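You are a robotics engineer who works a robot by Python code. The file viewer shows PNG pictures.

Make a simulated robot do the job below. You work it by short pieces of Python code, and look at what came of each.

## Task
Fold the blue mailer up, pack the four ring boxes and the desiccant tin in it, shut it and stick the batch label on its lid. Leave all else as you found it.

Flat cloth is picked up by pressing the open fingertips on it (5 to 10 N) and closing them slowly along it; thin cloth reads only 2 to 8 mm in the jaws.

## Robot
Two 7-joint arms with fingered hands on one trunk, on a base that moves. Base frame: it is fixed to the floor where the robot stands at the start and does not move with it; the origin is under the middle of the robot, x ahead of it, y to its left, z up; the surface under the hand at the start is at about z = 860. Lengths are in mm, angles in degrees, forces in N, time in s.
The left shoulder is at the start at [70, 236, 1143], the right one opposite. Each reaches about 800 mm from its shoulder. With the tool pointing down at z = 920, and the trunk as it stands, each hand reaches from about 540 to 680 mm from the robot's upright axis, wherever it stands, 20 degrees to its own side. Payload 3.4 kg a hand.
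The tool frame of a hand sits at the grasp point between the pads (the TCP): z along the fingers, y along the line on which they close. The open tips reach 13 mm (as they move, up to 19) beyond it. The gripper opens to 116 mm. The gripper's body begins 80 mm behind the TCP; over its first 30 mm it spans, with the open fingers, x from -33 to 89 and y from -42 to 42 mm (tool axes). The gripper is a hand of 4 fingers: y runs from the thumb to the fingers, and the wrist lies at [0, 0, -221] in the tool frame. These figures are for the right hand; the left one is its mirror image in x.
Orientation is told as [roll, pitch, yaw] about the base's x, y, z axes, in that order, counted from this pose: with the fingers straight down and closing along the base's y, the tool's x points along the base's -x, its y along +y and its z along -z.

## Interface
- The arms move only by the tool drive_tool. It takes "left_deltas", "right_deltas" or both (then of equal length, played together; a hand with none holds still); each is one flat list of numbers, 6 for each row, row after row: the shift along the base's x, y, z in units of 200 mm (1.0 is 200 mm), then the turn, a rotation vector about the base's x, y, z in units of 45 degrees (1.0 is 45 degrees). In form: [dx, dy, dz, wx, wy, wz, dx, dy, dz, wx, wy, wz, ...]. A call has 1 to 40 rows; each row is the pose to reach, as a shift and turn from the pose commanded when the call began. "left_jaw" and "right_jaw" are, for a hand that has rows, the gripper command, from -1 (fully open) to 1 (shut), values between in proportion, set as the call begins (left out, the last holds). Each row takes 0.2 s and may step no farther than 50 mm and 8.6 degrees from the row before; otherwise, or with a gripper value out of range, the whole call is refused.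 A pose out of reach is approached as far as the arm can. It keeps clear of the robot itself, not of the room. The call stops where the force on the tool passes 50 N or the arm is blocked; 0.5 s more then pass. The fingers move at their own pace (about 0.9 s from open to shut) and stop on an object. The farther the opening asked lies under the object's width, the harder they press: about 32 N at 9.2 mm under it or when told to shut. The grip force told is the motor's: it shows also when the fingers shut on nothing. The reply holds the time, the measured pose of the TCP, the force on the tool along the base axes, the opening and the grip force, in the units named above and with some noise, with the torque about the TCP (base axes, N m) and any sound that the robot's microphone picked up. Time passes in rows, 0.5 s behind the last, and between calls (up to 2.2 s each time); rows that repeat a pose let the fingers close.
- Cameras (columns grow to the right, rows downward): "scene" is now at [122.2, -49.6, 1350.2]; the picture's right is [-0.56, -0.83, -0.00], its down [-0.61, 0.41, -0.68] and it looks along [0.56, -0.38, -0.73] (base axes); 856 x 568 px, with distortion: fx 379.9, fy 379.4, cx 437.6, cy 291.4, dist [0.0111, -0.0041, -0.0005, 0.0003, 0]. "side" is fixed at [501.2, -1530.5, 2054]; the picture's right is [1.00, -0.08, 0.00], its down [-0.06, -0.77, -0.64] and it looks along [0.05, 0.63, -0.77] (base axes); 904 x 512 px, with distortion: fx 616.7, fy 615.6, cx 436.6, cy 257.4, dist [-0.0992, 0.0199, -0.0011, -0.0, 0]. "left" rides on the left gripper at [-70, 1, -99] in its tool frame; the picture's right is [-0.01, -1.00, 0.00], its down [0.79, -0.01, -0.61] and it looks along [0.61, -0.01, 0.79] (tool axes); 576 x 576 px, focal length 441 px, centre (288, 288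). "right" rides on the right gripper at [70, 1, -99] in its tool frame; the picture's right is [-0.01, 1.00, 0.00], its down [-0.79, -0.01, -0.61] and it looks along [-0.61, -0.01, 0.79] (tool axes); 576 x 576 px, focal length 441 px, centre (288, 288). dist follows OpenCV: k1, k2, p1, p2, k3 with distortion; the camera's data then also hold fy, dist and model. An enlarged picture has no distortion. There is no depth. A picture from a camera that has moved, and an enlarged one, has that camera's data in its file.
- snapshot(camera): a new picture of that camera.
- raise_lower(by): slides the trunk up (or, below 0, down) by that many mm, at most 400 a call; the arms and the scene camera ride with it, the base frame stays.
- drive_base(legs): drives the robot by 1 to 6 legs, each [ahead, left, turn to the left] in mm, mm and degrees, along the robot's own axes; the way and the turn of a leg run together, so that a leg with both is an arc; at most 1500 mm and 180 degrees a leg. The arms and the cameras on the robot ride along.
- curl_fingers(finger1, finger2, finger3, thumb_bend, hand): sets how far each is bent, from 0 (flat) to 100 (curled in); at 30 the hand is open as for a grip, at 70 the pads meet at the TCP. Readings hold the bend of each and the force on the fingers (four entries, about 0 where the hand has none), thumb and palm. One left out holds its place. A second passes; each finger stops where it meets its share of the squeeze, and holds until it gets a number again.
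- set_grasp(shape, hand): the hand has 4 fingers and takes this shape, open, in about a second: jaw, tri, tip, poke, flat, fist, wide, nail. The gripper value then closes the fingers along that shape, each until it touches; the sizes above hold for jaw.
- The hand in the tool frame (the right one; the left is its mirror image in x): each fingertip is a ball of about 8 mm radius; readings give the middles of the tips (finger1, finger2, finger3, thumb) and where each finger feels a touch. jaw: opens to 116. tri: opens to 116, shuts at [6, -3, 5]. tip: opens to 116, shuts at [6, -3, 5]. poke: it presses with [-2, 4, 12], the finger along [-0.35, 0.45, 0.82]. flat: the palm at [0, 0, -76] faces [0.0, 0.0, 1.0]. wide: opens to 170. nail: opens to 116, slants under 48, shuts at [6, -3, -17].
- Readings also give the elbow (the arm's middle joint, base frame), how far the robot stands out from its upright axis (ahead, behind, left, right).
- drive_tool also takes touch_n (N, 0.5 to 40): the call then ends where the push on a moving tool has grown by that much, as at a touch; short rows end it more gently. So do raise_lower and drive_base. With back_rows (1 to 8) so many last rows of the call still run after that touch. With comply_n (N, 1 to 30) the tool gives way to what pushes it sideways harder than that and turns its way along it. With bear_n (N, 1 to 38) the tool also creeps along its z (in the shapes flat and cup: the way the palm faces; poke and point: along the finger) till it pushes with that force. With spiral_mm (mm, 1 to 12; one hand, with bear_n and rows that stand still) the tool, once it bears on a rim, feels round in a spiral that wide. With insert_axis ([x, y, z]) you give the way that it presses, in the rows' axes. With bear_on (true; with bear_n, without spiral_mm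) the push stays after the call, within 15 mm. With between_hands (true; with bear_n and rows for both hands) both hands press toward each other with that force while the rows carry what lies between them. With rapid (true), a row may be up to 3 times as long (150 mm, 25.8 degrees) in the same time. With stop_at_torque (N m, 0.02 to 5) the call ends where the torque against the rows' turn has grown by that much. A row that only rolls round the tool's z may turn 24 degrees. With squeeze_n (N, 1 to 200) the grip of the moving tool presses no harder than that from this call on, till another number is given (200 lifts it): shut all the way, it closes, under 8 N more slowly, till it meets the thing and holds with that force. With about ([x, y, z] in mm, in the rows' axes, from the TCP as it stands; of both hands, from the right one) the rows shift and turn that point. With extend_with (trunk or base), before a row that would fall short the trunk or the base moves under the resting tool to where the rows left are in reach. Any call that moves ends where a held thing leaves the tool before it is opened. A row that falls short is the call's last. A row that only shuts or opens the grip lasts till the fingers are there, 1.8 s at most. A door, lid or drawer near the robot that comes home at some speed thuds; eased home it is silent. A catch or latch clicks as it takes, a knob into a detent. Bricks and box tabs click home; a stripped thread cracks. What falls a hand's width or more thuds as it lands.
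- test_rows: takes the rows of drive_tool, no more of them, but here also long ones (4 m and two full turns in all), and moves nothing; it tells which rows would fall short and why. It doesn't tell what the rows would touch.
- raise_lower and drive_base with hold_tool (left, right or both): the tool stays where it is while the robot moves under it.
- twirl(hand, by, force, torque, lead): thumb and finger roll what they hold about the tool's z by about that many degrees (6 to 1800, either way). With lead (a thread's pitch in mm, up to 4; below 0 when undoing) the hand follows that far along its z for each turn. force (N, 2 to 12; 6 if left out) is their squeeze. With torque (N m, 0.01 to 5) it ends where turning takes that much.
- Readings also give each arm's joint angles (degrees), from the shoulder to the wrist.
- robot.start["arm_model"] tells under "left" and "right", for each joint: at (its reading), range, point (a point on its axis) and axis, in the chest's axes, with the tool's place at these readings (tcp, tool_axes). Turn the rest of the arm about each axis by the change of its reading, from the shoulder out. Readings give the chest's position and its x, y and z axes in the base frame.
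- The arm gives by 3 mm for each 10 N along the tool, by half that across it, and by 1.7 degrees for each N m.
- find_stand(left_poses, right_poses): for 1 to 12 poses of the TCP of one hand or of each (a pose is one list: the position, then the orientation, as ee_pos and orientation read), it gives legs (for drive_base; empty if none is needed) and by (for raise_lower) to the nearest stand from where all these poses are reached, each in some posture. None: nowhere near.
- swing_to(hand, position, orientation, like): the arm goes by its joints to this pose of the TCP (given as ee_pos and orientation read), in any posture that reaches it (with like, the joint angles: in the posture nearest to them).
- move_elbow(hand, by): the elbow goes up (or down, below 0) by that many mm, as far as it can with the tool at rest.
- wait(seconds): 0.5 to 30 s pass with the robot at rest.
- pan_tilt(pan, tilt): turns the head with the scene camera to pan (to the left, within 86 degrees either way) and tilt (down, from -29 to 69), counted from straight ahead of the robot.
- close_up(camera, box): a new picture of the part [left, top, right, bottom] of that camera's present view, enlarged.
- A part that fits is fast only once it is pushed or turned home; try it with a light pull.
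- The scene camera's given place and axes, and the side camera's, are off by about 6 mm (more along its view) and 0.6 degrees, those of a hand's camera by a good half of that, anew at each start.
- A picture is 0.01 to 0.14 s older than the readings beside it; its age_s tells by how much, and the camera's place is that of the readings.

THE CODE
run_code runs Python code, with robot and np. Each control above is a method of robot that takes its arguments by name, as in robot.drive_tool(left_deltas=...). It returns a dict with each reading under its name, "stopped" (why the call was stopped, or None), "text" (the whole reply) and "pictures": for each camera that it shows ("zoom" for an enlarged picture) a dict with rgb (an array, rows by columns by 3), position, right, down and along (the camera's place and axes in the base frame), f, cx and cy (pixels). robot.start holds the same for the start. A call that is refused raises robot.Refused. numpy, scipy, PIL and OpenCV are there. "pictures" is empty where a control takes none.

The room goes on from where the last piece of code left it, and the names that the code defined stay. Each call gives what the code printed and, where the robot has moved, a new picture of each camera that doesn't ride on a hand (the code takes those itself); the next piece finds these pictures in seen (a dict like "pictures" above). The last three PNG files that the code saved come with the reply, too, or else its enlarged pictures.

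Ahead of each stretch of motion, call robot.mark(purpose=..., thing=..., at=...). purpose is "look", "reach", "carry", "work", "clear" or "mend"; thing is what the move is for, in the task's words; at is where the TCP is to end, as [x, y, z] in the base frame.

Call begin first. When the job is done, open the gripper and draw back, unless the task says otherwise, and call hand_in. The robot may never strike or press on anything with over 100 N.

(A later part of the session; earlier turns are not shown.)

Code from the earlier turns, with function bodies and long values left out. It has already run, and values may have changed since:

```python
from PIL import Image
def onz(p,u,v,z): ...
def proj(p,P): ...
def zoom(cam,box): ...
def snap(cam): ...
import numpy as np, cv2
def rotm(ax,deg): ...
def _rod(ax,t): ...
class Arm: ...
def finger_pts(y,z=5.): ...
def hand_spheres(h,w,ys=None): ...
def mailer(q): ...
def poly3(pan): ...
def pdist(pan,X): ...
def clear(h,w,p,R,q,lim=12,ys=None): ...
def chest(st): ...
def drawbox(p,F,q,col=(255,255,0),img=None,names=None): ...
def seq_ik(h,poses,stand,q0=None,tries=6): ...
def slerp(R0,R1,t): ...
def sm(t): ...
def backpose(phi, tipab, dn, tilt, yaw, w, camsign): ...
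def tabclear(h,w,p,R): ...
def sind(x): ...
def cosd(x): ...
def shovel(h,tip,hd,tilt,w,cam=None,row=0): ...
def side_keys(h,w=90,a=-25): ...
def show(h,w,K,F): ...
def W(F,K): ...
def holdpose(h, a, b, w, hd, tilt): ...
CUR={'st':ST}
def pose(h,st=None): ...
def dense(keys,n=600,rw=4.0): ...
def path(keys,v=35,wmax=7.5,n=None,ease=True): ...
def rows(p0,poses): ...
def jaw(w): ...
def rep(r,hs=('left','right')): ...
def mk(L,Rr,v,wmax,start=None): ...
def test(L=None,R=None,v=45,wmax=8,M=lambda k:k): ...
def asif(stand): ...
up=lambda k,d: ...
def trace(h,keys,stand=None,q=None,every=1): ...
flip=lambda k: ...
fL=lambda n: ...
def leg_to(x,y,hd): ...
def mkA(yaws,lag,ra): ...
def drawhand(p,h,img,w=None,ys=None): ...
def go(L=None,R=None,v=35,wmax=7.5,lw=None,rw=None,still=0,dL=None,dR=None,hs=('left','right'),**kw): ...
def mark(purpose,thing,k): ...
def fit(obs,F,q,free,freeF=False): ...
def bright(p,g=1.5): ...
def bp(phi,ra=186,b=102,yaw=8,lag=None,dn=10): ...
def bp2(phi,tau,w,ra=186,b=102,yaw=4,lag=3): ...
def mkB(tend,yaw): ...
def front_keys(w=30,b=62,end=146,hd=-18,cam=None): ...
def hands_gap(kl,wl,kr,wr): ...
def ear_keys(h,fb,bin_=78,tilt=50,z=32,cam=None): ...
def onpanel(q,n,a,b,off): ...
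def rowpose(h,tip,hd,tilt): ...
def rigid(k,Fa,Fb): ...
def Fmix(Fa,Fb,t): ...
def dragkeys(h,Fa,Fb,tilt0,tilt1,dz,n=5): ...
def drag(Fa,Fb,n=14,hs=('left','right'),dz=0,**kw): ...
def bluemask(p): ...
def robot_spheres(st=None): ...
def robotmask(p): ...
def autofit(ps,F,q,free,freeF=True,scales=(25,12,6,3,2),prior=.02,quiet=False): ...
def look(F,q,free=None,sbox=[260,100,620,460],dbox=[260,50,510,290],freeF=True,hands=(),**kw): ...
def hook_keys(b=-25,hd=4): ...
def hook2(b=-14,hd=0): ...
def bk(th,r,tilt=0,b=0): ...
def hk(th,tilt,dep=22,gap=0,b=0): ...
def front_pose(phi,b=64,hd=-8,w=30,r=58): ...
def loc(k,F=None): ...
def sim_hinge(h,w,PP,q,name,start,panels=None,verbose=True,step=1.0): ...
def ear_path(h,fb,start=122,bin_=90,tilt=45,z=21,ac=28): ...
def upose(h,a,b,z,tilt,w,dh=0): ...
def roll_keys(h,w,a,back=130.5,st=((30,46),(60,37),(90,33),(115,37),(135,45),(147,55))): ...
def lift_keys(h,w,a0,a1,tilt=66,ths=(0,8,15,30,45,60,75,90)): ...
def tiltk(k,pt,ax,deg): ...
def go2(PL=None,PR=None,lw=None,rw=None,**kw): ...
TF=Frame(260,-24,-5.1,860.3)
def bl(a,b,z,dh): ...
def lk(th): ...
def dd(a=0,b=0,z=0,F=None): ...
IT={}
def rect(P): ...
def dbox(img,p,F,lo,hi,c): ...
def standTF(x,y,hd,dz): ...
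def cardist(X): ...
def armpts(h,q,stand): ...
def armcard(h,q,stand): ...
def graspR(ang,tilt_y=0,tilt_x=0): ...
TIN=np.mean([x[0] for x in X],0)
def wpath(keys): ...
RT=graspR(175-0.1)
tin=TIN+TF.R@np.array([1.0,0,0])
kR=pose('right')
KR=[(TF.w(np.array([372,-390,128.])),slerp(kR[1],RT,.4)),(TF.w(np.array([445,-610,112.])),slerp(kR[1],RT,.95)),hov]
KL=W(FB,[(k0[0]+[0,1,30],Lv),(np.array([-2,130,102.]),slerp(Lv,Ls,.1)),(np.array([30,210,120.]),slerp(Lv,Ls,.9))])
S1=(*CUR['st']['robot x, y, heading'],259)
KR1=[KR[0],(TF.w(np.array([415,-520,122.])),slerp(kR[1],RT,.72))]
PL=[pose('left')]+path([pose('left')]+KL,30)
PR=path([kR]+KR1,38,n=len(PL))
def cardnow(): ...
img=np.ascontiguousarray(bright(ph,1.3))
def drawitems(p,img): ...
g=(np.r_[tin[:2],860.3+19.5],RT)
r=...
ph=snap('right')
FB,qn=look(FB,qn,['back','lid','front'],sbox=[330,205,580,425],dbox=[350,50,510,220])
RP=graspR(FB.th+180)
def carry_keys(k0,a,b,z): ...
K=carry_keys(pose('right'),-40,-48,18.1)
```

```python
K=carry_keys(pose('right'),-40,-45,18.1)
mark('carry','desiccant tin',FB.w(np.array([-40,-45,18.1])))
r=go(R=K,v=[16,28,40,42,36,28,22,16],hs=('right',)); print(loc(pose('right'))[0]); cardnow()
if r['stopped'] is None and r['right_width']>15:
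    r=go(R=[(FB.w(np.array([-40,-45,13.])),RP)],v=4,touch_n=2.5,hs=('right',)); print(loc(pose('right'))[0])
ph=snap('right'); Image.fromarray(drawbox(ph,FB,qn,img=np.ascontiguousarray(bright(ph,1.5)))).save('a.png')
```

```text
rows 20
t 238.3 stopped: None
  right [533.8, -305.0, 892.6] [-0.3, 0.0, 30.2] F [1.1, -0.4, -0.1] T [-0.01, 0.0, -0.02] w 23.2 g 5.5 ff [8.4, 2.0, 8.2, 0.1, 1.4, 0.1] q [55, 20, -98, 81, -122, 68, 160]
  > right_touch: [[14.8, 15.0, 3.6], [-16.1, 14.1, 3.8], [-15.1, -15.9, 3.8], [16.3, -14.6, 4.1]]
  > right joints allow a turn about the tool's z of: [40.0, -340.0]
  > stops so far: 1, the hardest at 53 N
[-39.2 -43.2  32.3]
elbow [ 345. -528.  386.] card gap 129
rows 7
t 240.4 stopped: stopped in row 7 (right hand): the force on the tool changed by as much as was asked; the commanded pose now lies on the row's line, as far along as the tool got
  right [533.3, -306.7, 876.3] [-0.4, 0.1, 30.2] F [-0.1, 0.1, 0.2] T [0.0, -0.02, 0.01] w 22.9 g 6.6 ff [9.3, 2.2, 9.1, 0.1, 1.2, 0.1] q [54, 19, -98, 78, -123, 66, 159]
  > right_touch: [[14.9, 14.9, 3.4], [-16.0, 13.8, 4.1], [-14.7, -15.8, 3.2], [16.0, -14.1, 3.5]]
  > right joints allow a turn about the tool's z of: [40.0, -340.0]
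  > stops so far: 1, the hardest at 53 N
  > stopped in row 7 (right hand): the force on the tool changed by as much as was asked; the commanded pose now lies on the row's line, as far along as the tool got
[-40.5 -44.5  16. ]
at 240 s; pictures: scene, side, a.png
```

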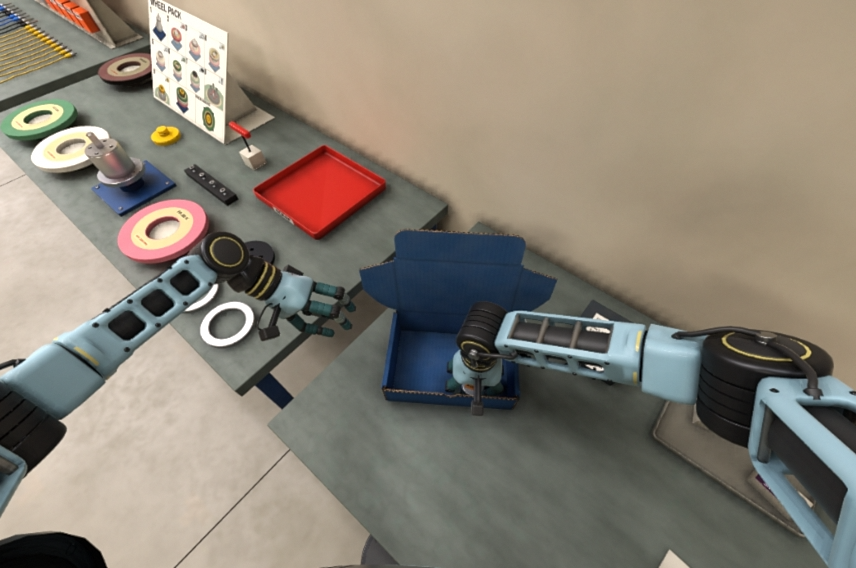

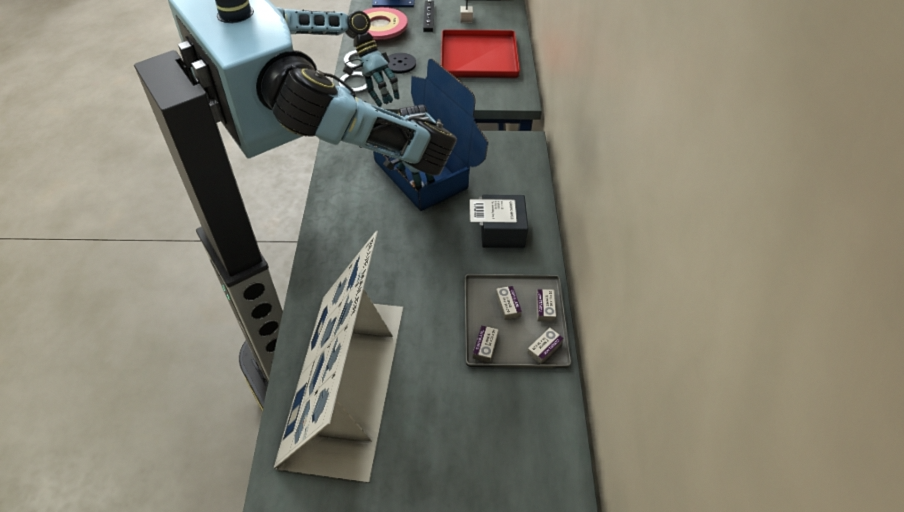

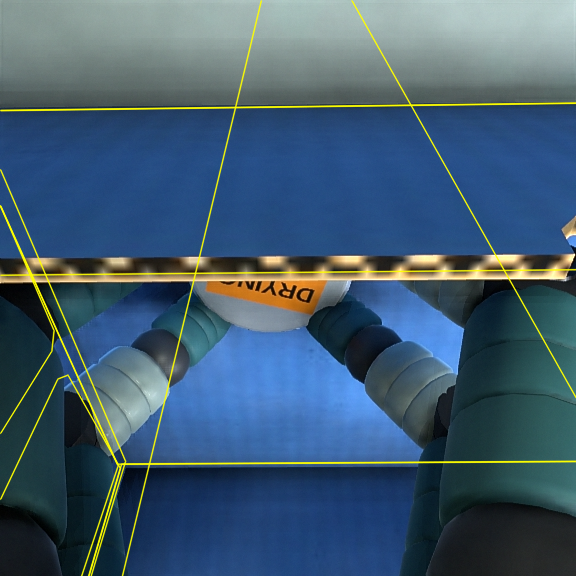

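```python
CMD={}
def gor(K,v=35,h='right',w=None,still=0,lead=0,wmax=7.5,**kw):
    """one hand; keeps an estimate of the commanded pose so that stiction errors don't add up"""
    P,R=pose(h); c=CMD.get(h); base=(P,R) if c is None or np.linalg.norm(c[0]-P)>7 else c
    PP=[base]*lead+path([base]+list(K),v,wmax); PP+=[PP[-1]]*still; assert len(PP)<=40,len(PP)
    a={h+'_deltas':rows(base,PP)}
    if w is not None: a[h+'_jaw']=jaw(w)
    r=robot.drive_tool(**a,**kw); CUR['st']=r; P,R=pose(h)
    if r['stopped']: CMD[h]=None
    else: g_=.35 if c is not None else .5; CMD[h]=(K[-1][0]+g_*(P-K[-1][0]),slerp(K[-1][1],R,g_))
    print(len(PP),'rows t',r['clock'],'err',np.round(P-K[-1][0],1),'F',r[h+'_contact_force'],'w',r[h+'_width'],'ff',r[h+'_finger forces'][:5],'q',np.round(r[h+'_joint angles']).astype(int).tolist(),'STOP '+r['stopped'][:70] if r['stopped'] else '',[l for l in r['text'].split('\n') if 'heard' in l])
    return r
IT['D']=(np.array([661.2,-821.8,886.0]),69.6); IT['A']=(np.array([727.9,-714.9,886.0]),-82.5)
def grasp_pose(n,cam,along=0,across=0,z=23.5):
    """along: shift of the TCP toward the camera's side; across: toward tool +y"""
    R=graspR(cam); c=IT[n][0]; return np.r_[c[:2],860.3+z]+R[:,0]*along+R[:,1]*across,R
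def out_keys(k0,g):
    l=FB.l(k0[0]); tg=TF.l(g[0])
    return [(FB.w(np.array([l[0],l[1],max(l[2]+25,70)])),k0[1]),(FB.w(np.array([l[0]-3,l[1]-4,104.])),k0[1]),(FB.w(np.array([min(l[0],0)-10,l[1]-55,124.])),k0[1]),(TF.w(np.array([378,-415,128.])),slerp(k0[1],g[1],.35)),(TF.w(np.array([tg[0]*.8+.2*400,tg[1]+50,95.])),slerp(k0[1],g[1],.92)),up(g,40),up(g,20)]
gD=grasp_pose('D',249.6,-11,2); print('y axis',gD[1][:,1])
print([np.round(TF.l(gD[0]+gD[1]@np.array([x,y,5])),1).tolist() for x in (19,-19) for y in (33,-33)])
K=out_keys(pose('right'),gD); _=test(R=K)
for p,R in path([pose('right')]+K,20)[:12]: print(np.round(FB.l(p)),clear('right',46,*loc((p,R)),qn,12))
```

```text
y axis [-0.9  0.3  0. ]
[[434.7, -757.5, 18.5], [498.3, -774.9, 18.5], [444.7, -720.8, 18.5], [508.3, -738.2, 18.5]]
every row is in reach
right fingertips at the last pose, as now bent (base frame): [[640.0, -823.0, 901.0], [656.0, -789.0, 901.0], [690.0, -801.0, 900.0], [674.0, -836.0, 900.0]]
[-40. -44.  24.] {'base': (7.3, 'f2 tip'), 'front': (8.7, 'f1 prox'), 'inR': (8.0, 'f4 prox')}
[-40. -44.  42.] {'front': (9.5, 'f1 prox'), 'spR': (8.2, 'f4 prox'), 'inR': (8.2, 'f4 prox')}
[-40. -44.  62.] {'front': (10.6, 'f1 tip')}
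[-41. -45.  82.] {'front': (10.9, 'f1 tip')}
[-43. -48. 101.] {}
[-46. -61. 114.] {}
[-48. -80. 121.] {}
[-50. -99. 124.] {}
[ -53. -119.  125.] {}
[ -54. -139.  126.] {}
[ -56. -158.  127.] {}
[ -58. -178.  128.] {}
at 240 s; pictures: scene, side
```

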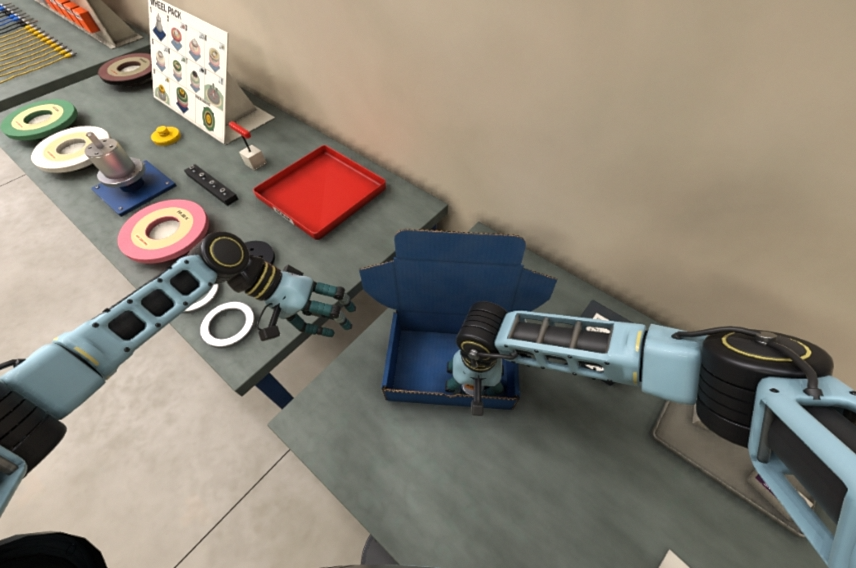

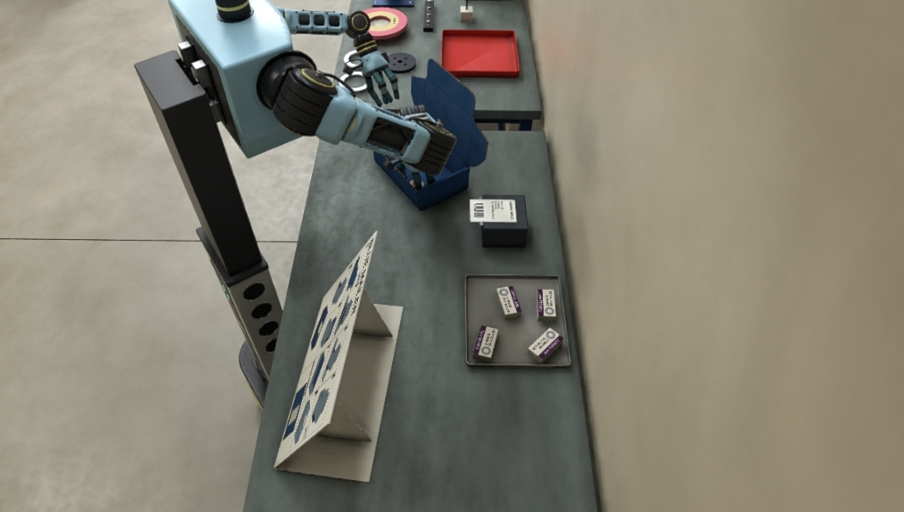

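```python
gD=grasp_pose('D',249.6,-11,-1,24.5); K=out_keys(pose('right'),gD)
mark('reach','ring box',gD)
r=gor(K,v=[16,26,32,40,44,36,22,16],w=50,lead=1); cardnow()
ph=snap('right'); Image.fromarray(drawitems(ph,np.ascontiguousarray(bright(ph,1.3)))).save('a.png')
p=zoom('scene',[370,310,530,420]); Image.fromarray(drawbox(p,FB,qn,img=np.ascontiguousarray(bright(p,1.5)))).save('b.png')
```

```text
22 rows t 246.8 err [ 1.9 -1.5 -0.6] F [0.3, 0.2, 0.5] w 50.6 ff [0.1, 0.0, 0.0, 0.1, 0.0] q [47, 88, -102, 84, -84, 36, 44]  []
elbow [ 308. -812.  512.] card gap 143
at 247 s; pictures: scene, side, a.png, b.png
```

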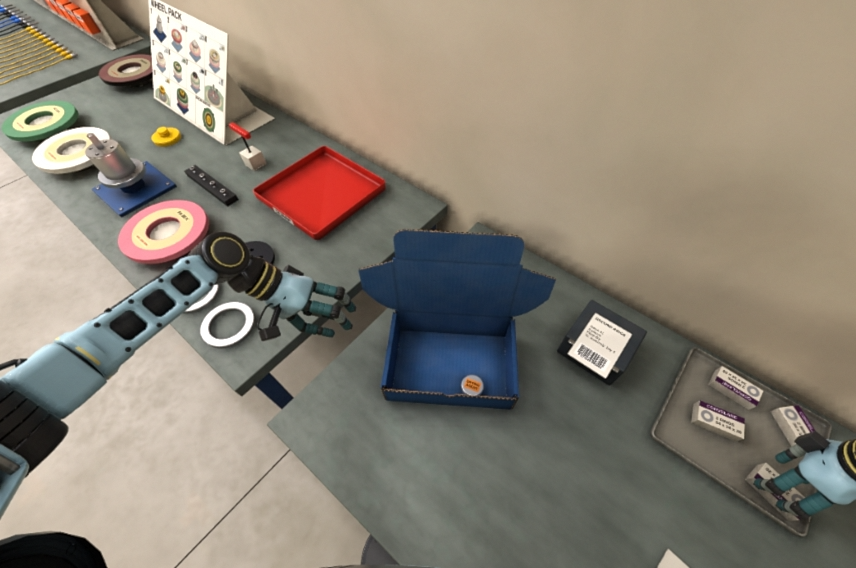

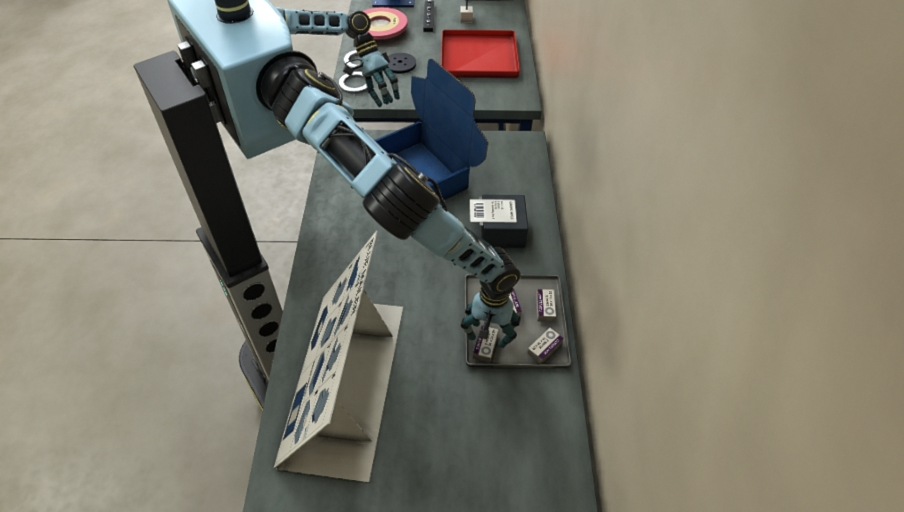

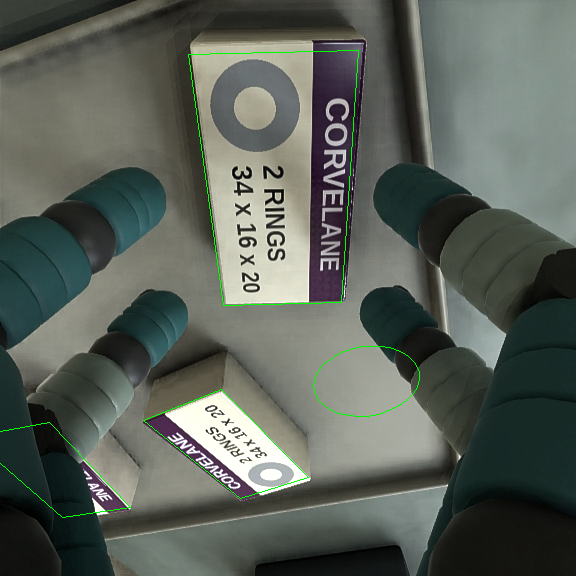

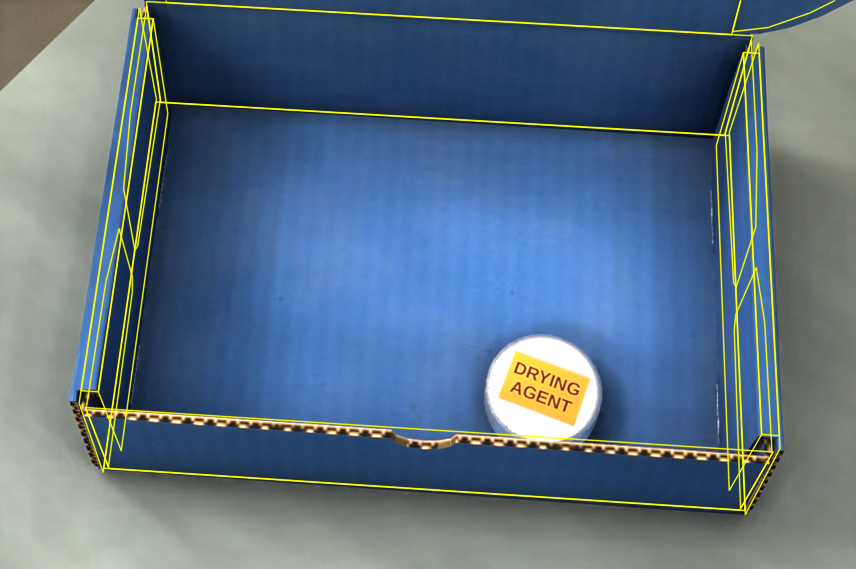

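```python
def grip(g,sq=10):
    r=gor([g],v=8,touch_n=4)
    if r['stopped']: return r
    r=robot.drive_tool(right_deltas=[0.]*6*2,right_jaw=1,squeeze_n=sq); CUR['st']=r
    print('grip w',r['right_width'],r['right_finger forces'][:5],r['right_fingertips'],'F',r['right_contact_force'],'t',r['clock']); return r
gD=grasp_pose('D',249.6,-9,0.3,24.5)
r=grip(gD)
ph=snap('right'); Image.fromarray(drawitems(ph,np.ascontiguousarray(bright(ph,1.3)))).save('a.png')
```

```text
3 rows t 248.1 err [1.  0.8 0.9] F [0.1, 0.0, 0.2] w 50.6 ff [0.0, 0.0, 0.0, 0.0, 0.1] q [45, 85, -103, 81, -82, 33, 43]  []
grip w 36.2 [8.7, 8.0, 7.9, 0.0, 8.6] [[19.0, 26.0, 5.2], [-18.7, 26.2, 3.7], [-19.1, -26.2, 4.0], [19.2, -25.5, 4.1]] F [-0.8, 0.1, 0.0] t 249.5
at 250 s; pictures: scene, side, a.png
```

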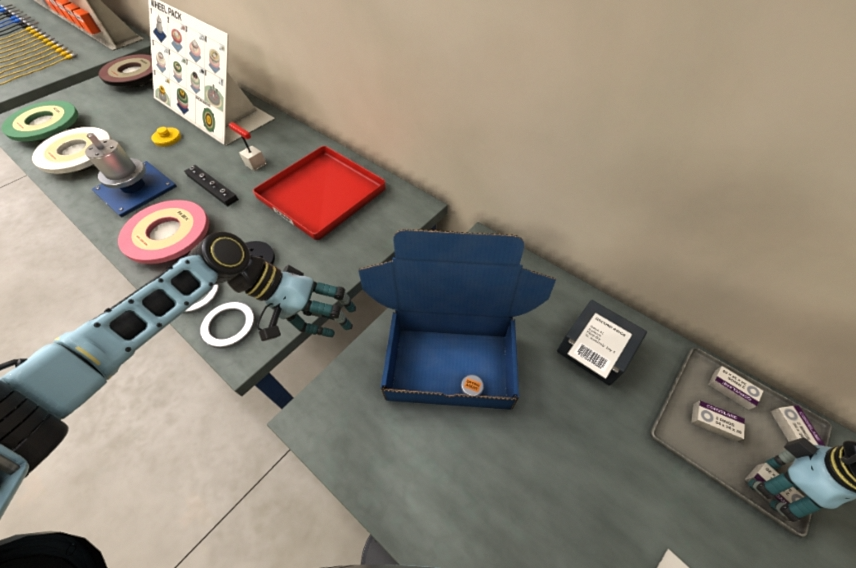

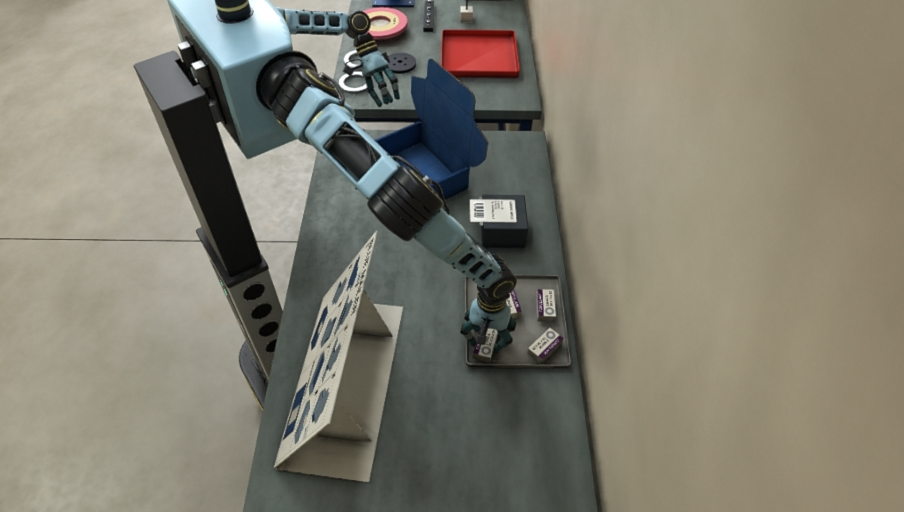

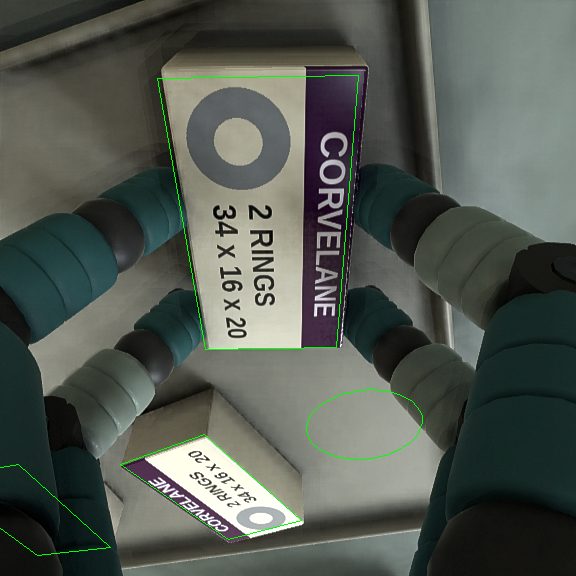

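```python
def carry_keys(k0,a,b,z):
    pl=(FB.w(np.array([a,b,z])),RP); t0=TF.l(k0[0])
    return [up(k0,35),(TF.w(np.array([t0[0]*.8+.2*400,t0[1]+45,112.])),slerp(k0[1],RP,.15)),(TF.w(np.array([375,-415,142.])),slerp(k0[1],RP,.75)),(FB.w(np.array([a-14,min(b-55,-70),132.])),RP),(FB.w(np.array([a-2,b-6,112.])),RP),up(pl,42),up(pl,12)]
def carry_place(a,b,z):
    K=carry_keys(pose('right'),a,b,z)
    worst=min([v[0] for p,R in path([pose('right')]+K,10) for n,v in clear('right',40,*loc((p,R)),qn,30).items() if n!='base']); print('least gap to the mailer',worst); assert worst>3
    mark('carry','ring box',FB.w(np.array([a,b,z])))
    r=gor(K,v=[14,26,40,44,38,28,22,16]); print(loc(pose('right'))[0])
    if r['stopped'] is None and r['right_width']>30:
        r=gor([(FB.w(np.array([a,b,z-5.])),RP)],v=4,touch_n=3.5); print(loc(pose('right'))[0])
    ph=snap('right'); Image.fromarray(drawbox(ph,FB,qn,img=np.ascontiguousarray(bright(ph,1.5)))).save('a.png'); return r
r=carry_place(19,42,24.)
```

```text
least gap to the mailer 11.7
24 rows t 255.5 err [-0.5 -1.8  1.1] F [0.2, -0.4, -2.8] w 36.2 ff [8.3, 8.1, 8.1, 0.0, 8.6] q [54, -4, -89, 48, -120, 68, 148]  []
[17.7 40.6 37.1]
6 rows t 257.2 err [0.4 0.3 6.1] F [0.7, 0.6, -0.4] w 35.8 ff [9.5, 8.4, 8.6, 0.0, 9.5] q [53, -7, -90, 42, -120, 67, 145] STOP stopped in row 6 (right hand): the force on the tool changed by as muc []
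[19.5 42.  25.1]
at 257 s; pictures: scene, side, a.png
```

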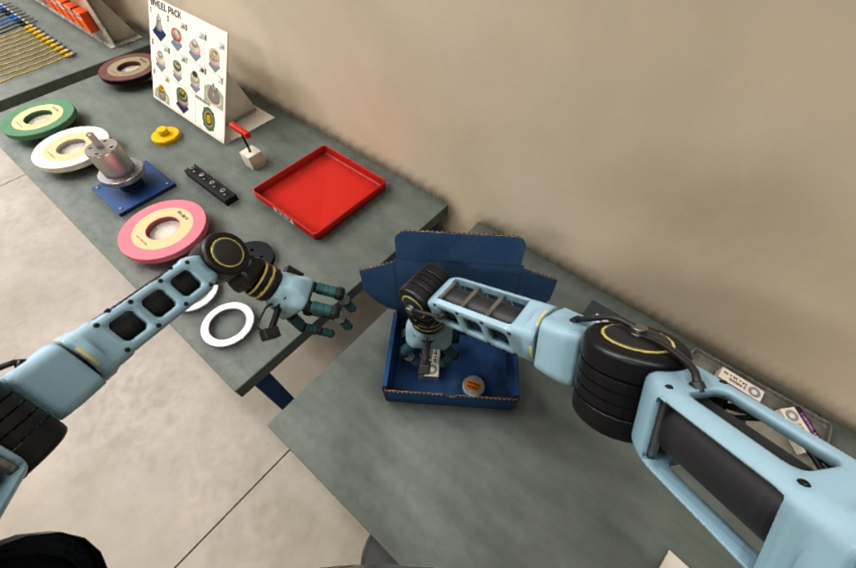

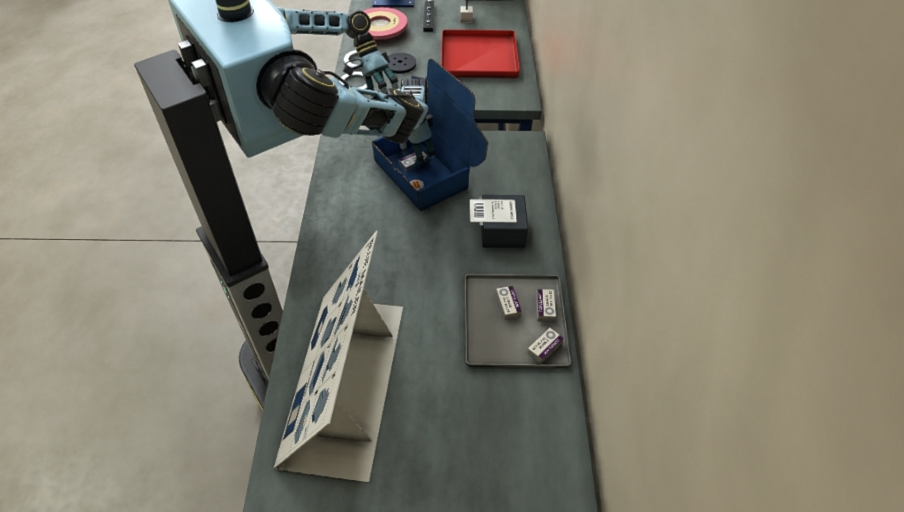

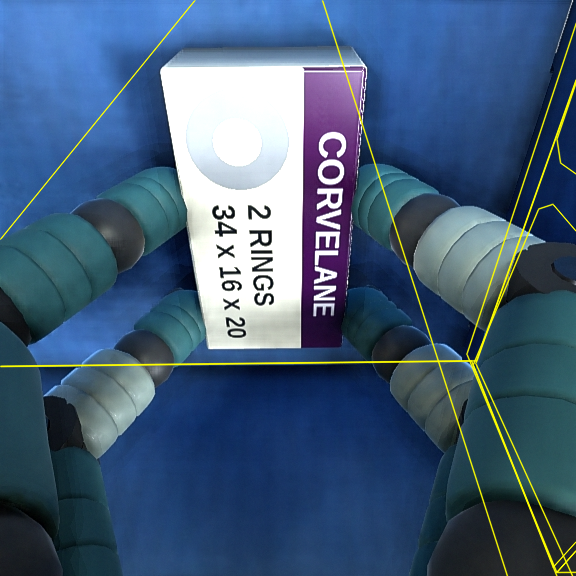

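```python
gA=grasp_pose('A',-82.5,8,0,23.5); K=out_keys(pose('right'),gA)
print(min([v[0] for p,R in path([pose('right')]+K,10) for n,v in clear('right',50,*loc((p,R)),qn,30).items() if n!='base']))
mark('reach','ring box',gA)
r=gor(K,v=[16,26,32,40,44,36,22,16],w=50,lead=1); cardnow()
ph=snap('right'); Image.fromarray(drawitems(ph,np.ascontiguousarray(bright(ph,1.3)))).save('a.png')
p=zoom('scene',[370,310,530,420]); Image.fromarray(drawbox(p,FB,qn,img=np.ascontiguousarray(bright(p,1.5)))).save('b.png')
```

```text
9.2
22 rows t 263.4 err [ 1.2 -0.1 -1.5] F [0.0, -0.2, -0.5] w 50.5 ff [0.0, 0.0, 0.1, 0.0, 0.0] q [47, 75, -91, 77, -91, 46, 25]  []
elbow [ 339. -769.  477.] card gap 154
at 263 s; pictures: scene, side, a.png, b.png
```

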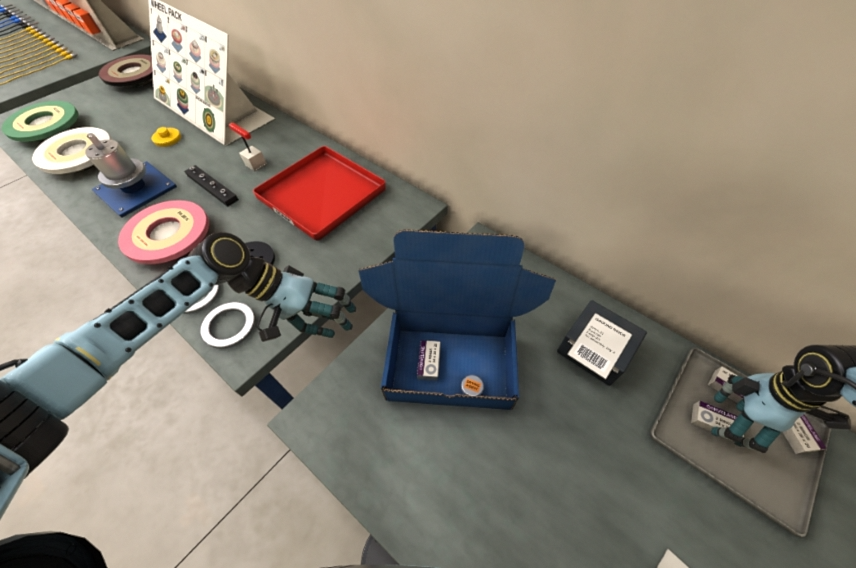

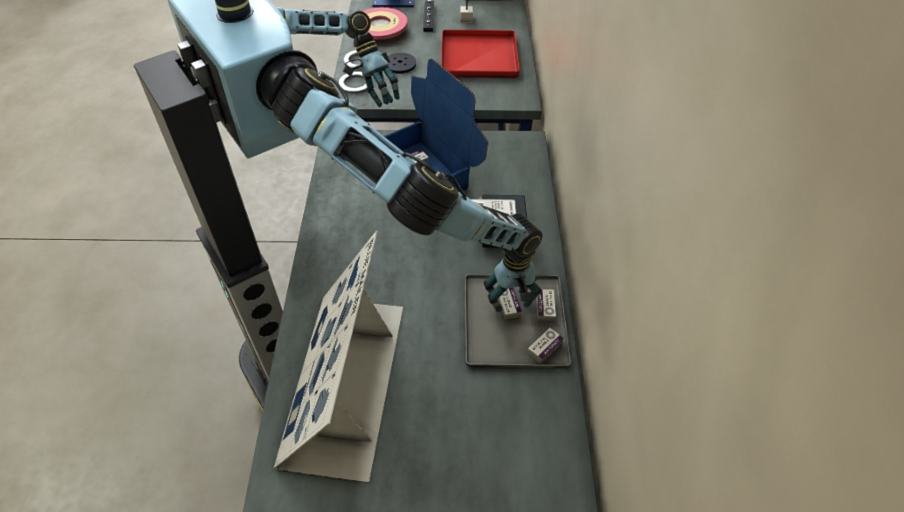

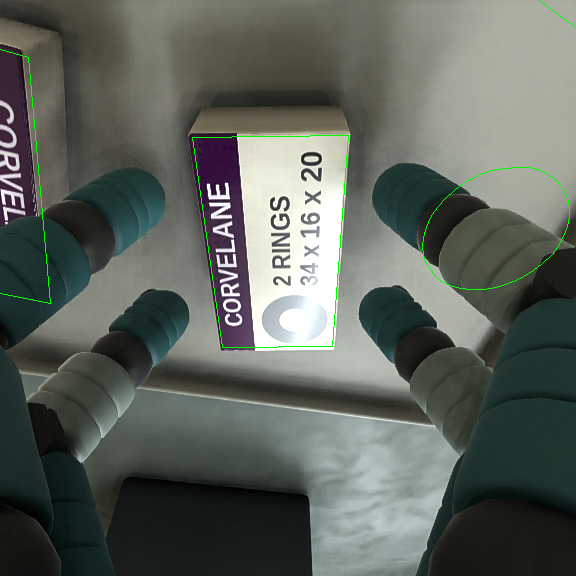

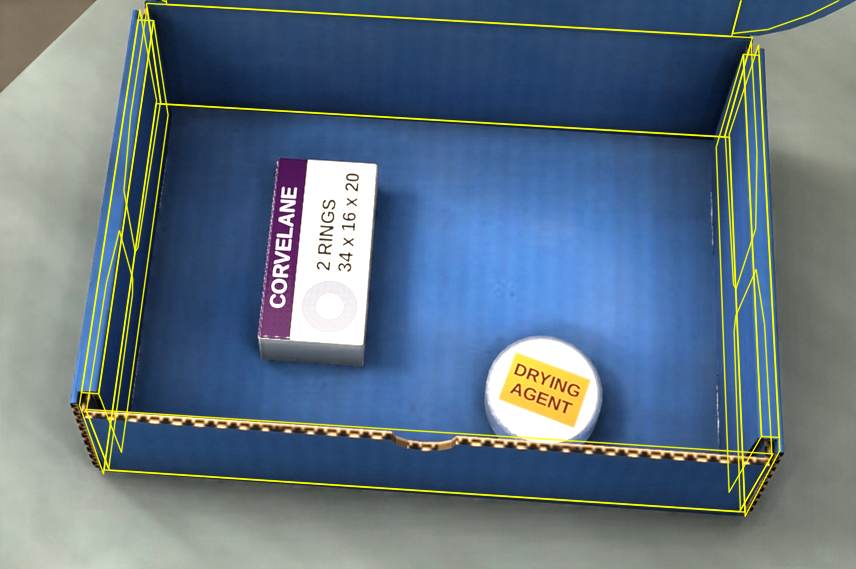

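```python
cD=np.array([FB.l(onz(p,u,v,885.3)) for u,v in ((277,158),(378,163),(366,347),(258,337))]); print('D in mailer',cD.mean(0),cD[:,:2].round(0).tolist())
cT=FB.l(onz(p,544,389,878.3)); print('tin',cT)
r=grip(gA)
if r['stopped'] is None and 32<r['right_width']<41: r=carry_place(19,-23,23.)
```

```text
D in mailer [ 6.3 44.5 25. ] [[44.0, 65.0], [45.0, 24.0], [-33.0, 24.0], [-31.0, 65.0]]
tin [-41.9 -43.8  18. ]
3 rows t 264.9 err [-0.  -1.5 -0.3] F [0.5, 1.4, 0.8] w 50.5 ff [0.0, 0.1, 0.0, 0.0, 0.1] q [48, 72, -96, 73, -89, 43, 24]  []
grip w 37.0 [7.8, 7.9, 8.1, 0.0, 7.9] [[18.9, 25.1, 4.5], [-19.4, 24.8, 4.0], [-19.5, -26.2, 4.3], [18.8, -26.1, 3.9]] F [0.1, 0.8, 0.2] t 266.1
least gap to the mailer 12.6
21 rows t 271.4 err [-2.2 -0.   1. ] F [0.6, -0.1, -2.6] w 37.0 ff [8.2, 8.5, 8.4, 0.0, 8.5] q [54, 10, -89, 62, -120, 69, 148]  []
[ 17.1 -21.9  36. ]
6 rows t 273.2 err [-0.3  1.3  5.1] F [-1.3, 0.3, -0.5] w 37.1 ff [8.3, 8.9, 9.0, 0.0, 8.6] q [52, 8, -90, 58, -121, 67, 146] STOP stopped in row 6 (right hand): the force on the tool changed by as muc []
[ 19.4 -21.8  23.1]
at 273 s; pictures: scene, side, a.png
```

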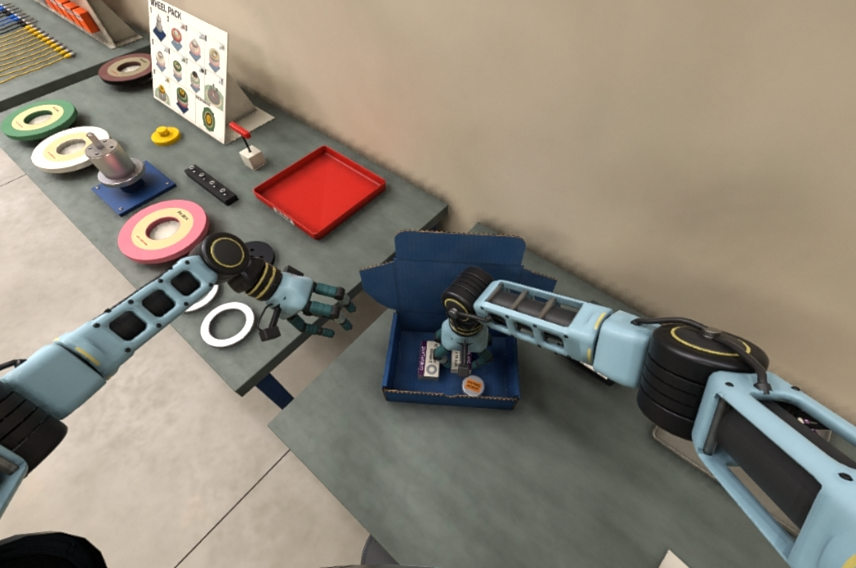

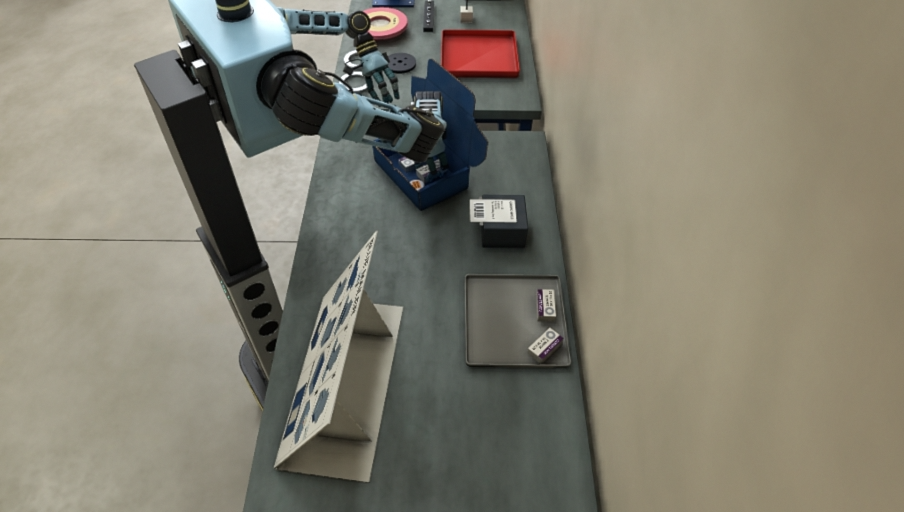

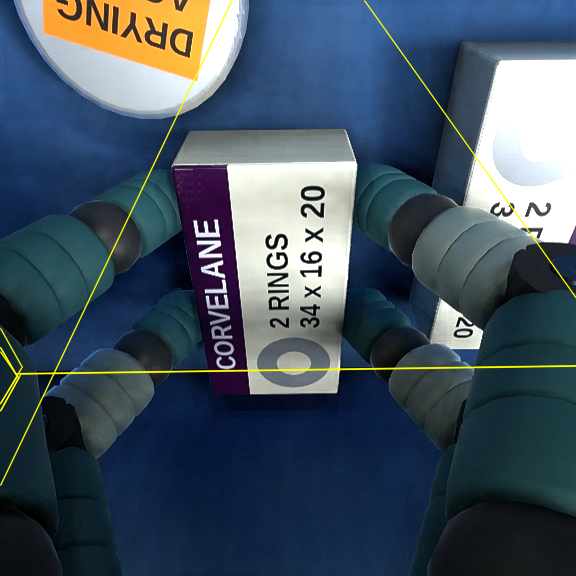

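```python
IT['C']=(np.array([793.4,-837.8,886.0]),40.5); IT['B']=(np.array([813.0,-728.9,886.0]),82.3)
gC=grasp_pose('C',220.5,-5,0,24.5); K=out_keys(pose('right'),gC)
t_=test(R=K+[gC])
if 'every row' in t_['text']:
    mark('reach','ring box',gC)
    r=gor(K,v=[16,26,32,40,44,36,22,16],w=50,lead=1); cardnow()
    ph=snap('right'); Image.fromarray(drawitems(ph,np.ascontiguousarray(bright(ph,1.3)))).save('a.png')
    p=zoom('scene',[370,310,530,420]); Image.fromarray(drawbox(p,FB,qn,img=np.ascontiguousarray(bright(p,1.5)))).save('b.png')
```

```text
right hand would fall short: row 8 (row 8: the arm is stretched; short by 6.0 mm and 0.0 degrees; the last pose is in reach with the trunk moved by -150.0 mm; with extend_with the robot looks for a place from which the rows are in reach)
right fingertips at the last pose, as now bent (base frame): [[766.0, -829.0, 880.0], [795.0, -804.0, 880.0], [828.0, -843.0, 880.0], [800.0, -867.0, 880.0]]
at 273 s; pictures: scene, side
```

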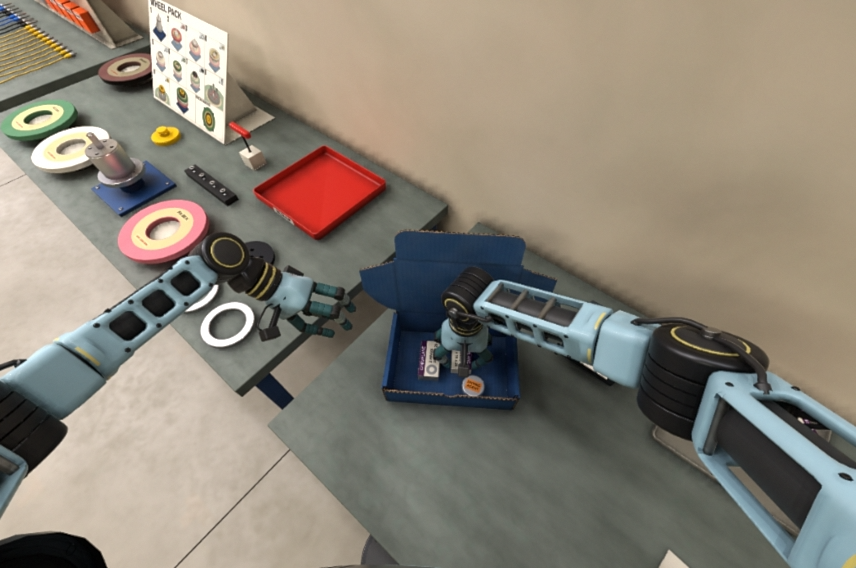

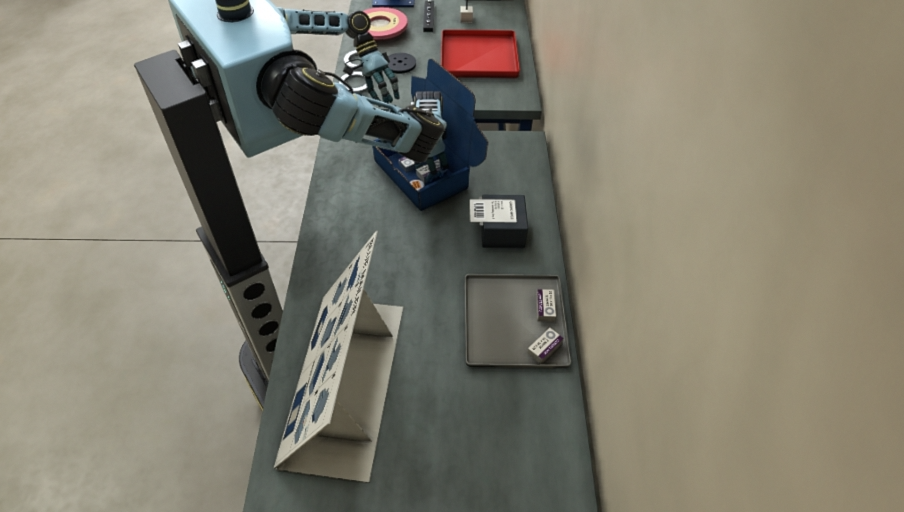

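```python
LEAN=rotm((0,1,0),-3)@rotm((1,0,0),4)
gC=grasp_pose('C',220.5,-5,0,25); gC=(gC[0],gC[1]@LEAN); print('wrist shift',gC[1]@[0,0,-221]); gC=(gC[0]-gC[1]@np.array([0,0,5.])+[0,0,-5],gC[1])
print([np.round(TF.l(gC[0]+gC[1]@np.array([x,y,5])),1).tolist() for x in (19,-19) for y in (33,-33)])
K=out_keys(pose('right'),gC)
t_=test(R=K+[gC])
if 'every row' in t_['text']:
    mark('reach','ring box',gC)
    r=gor(K,v=[16,26,32,40,44,36,22,16],w=50,lead=1); cardnow()
    ph=snap('right'); Image.fromarray(drawitems(ph,np.ascontiguousarray(bright(ph,1.3)))).save('a.png')
    p=zoom('scene',[370,310,530,420]); Image.fromarray(drawbox(p,FB,qn,img=np.ascontiguousarray(bright(p,1.5)))).save('b.png')
```

```text
wrist shift [-18.8   4.2 220.2]
[[570.4, -750.0, 16.7], [617.3, -796.3, 21.3], [597.0, -722.9, 18.7], [643.8, -769.2, 23.3]]
every row is in reach
right fingertips at the last pose, as now bent (base frame): [[766.0, -829.0, 878.0], [795.0, -804.0, 880.0], [828.0, -843.0, 883.0], [800.0, -867.0, 881.0]]
24 rows t 279.8 err [-1.7 -2.5 -0.5] F [0.3, 0.3, 0.2] w 49.3 ff [0.0, 0.0, 0.0, 0.0, 0.0] q [44, 68, -88, 45, -70, 45, 49]  []
elbow [ 345. -751.  456.] card gap 146
at 280 s; pictures: scene, side, a.png, b.png
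```

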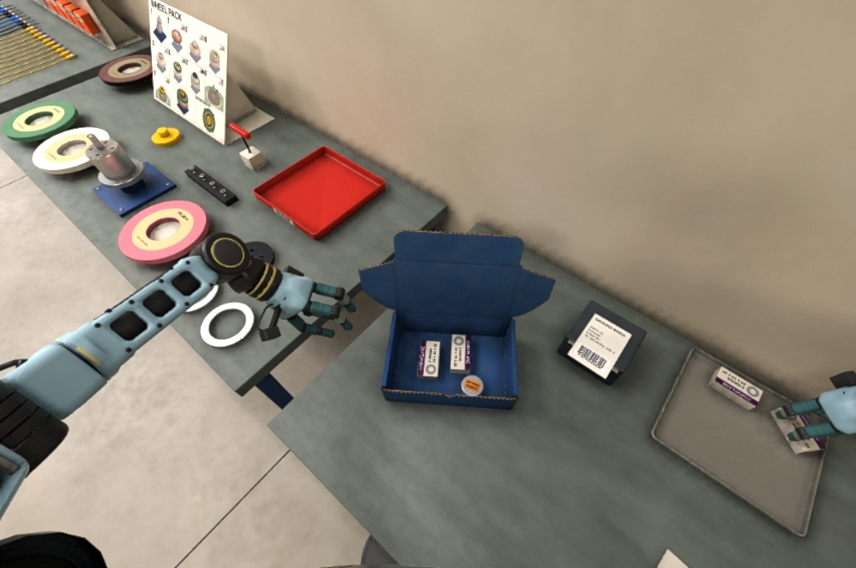

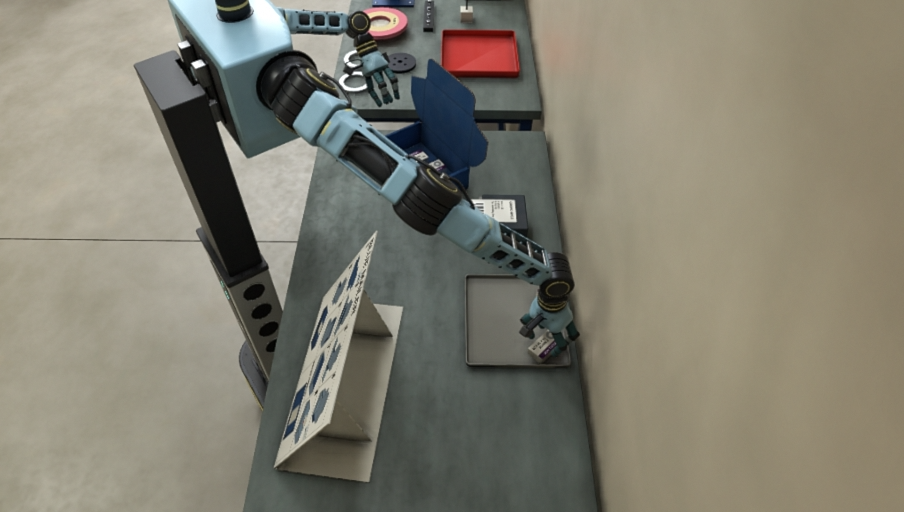

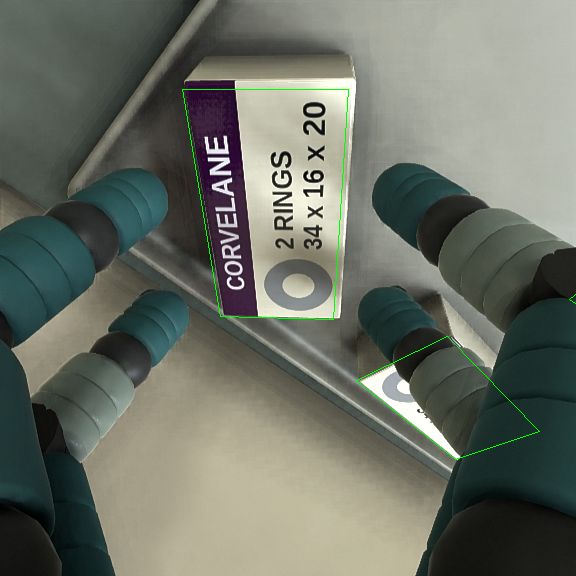

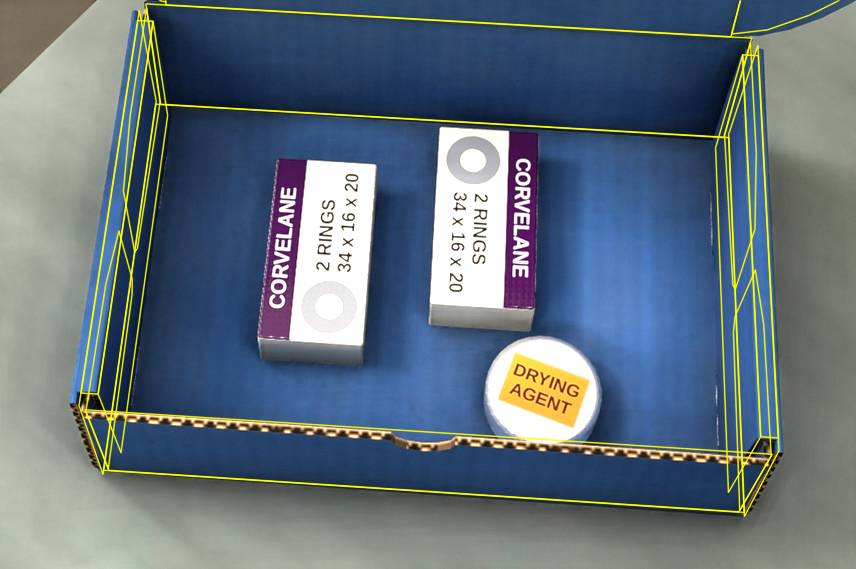

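```python
cA=np.array([FB.l(onz(p,u,v,885.3)) for u,v in ((440,127),(538,132),(535,309),(430,304))]); print('A in mailer',cA.mean(0))
gC2=(gC[0]+gC[1][:,1]*1.0+[0,0,-2.5],gC[1])
r=grip(gC2)
Pg,Rg=pose('right'); ph=snap('right'); Image.fromarray(drawitems(ph,np.ascontiguousarray(bright(ph,1.3)))).save('c.png')
print('TCP z',Pg[2]-860.3,'box centre in tool',Rg.T@(IT['C'][0]-Pg))
```

```text
A in mailer [ 24.7 -19.6  25. ]
3 rows t 281.2 err [ 1.6  1.8 -0.9] F [0.8, 0.7, 0.0] w 49.3 ff [0.1, 0.0, 0.0, 0.0, 0.1] q [42, 62, -87, 36, -68, 45, 45]  []
grip w 35.8 [9.3, 8.5, 8.9, 0.0, 9.4] [[19.2, 23.7, 5.1], [-18.4, 25.6, 4.1], [-18.3, -26.2, 5.4], [18.1, -27.9, 5.3]] F [0.0, -0.6, 0.1] t 282.6
TCP z 21.100000000000023 box centre in tool [ 6.4 -1.7 -4.8]
at 283 s; pictures: scene, side, c.png
```

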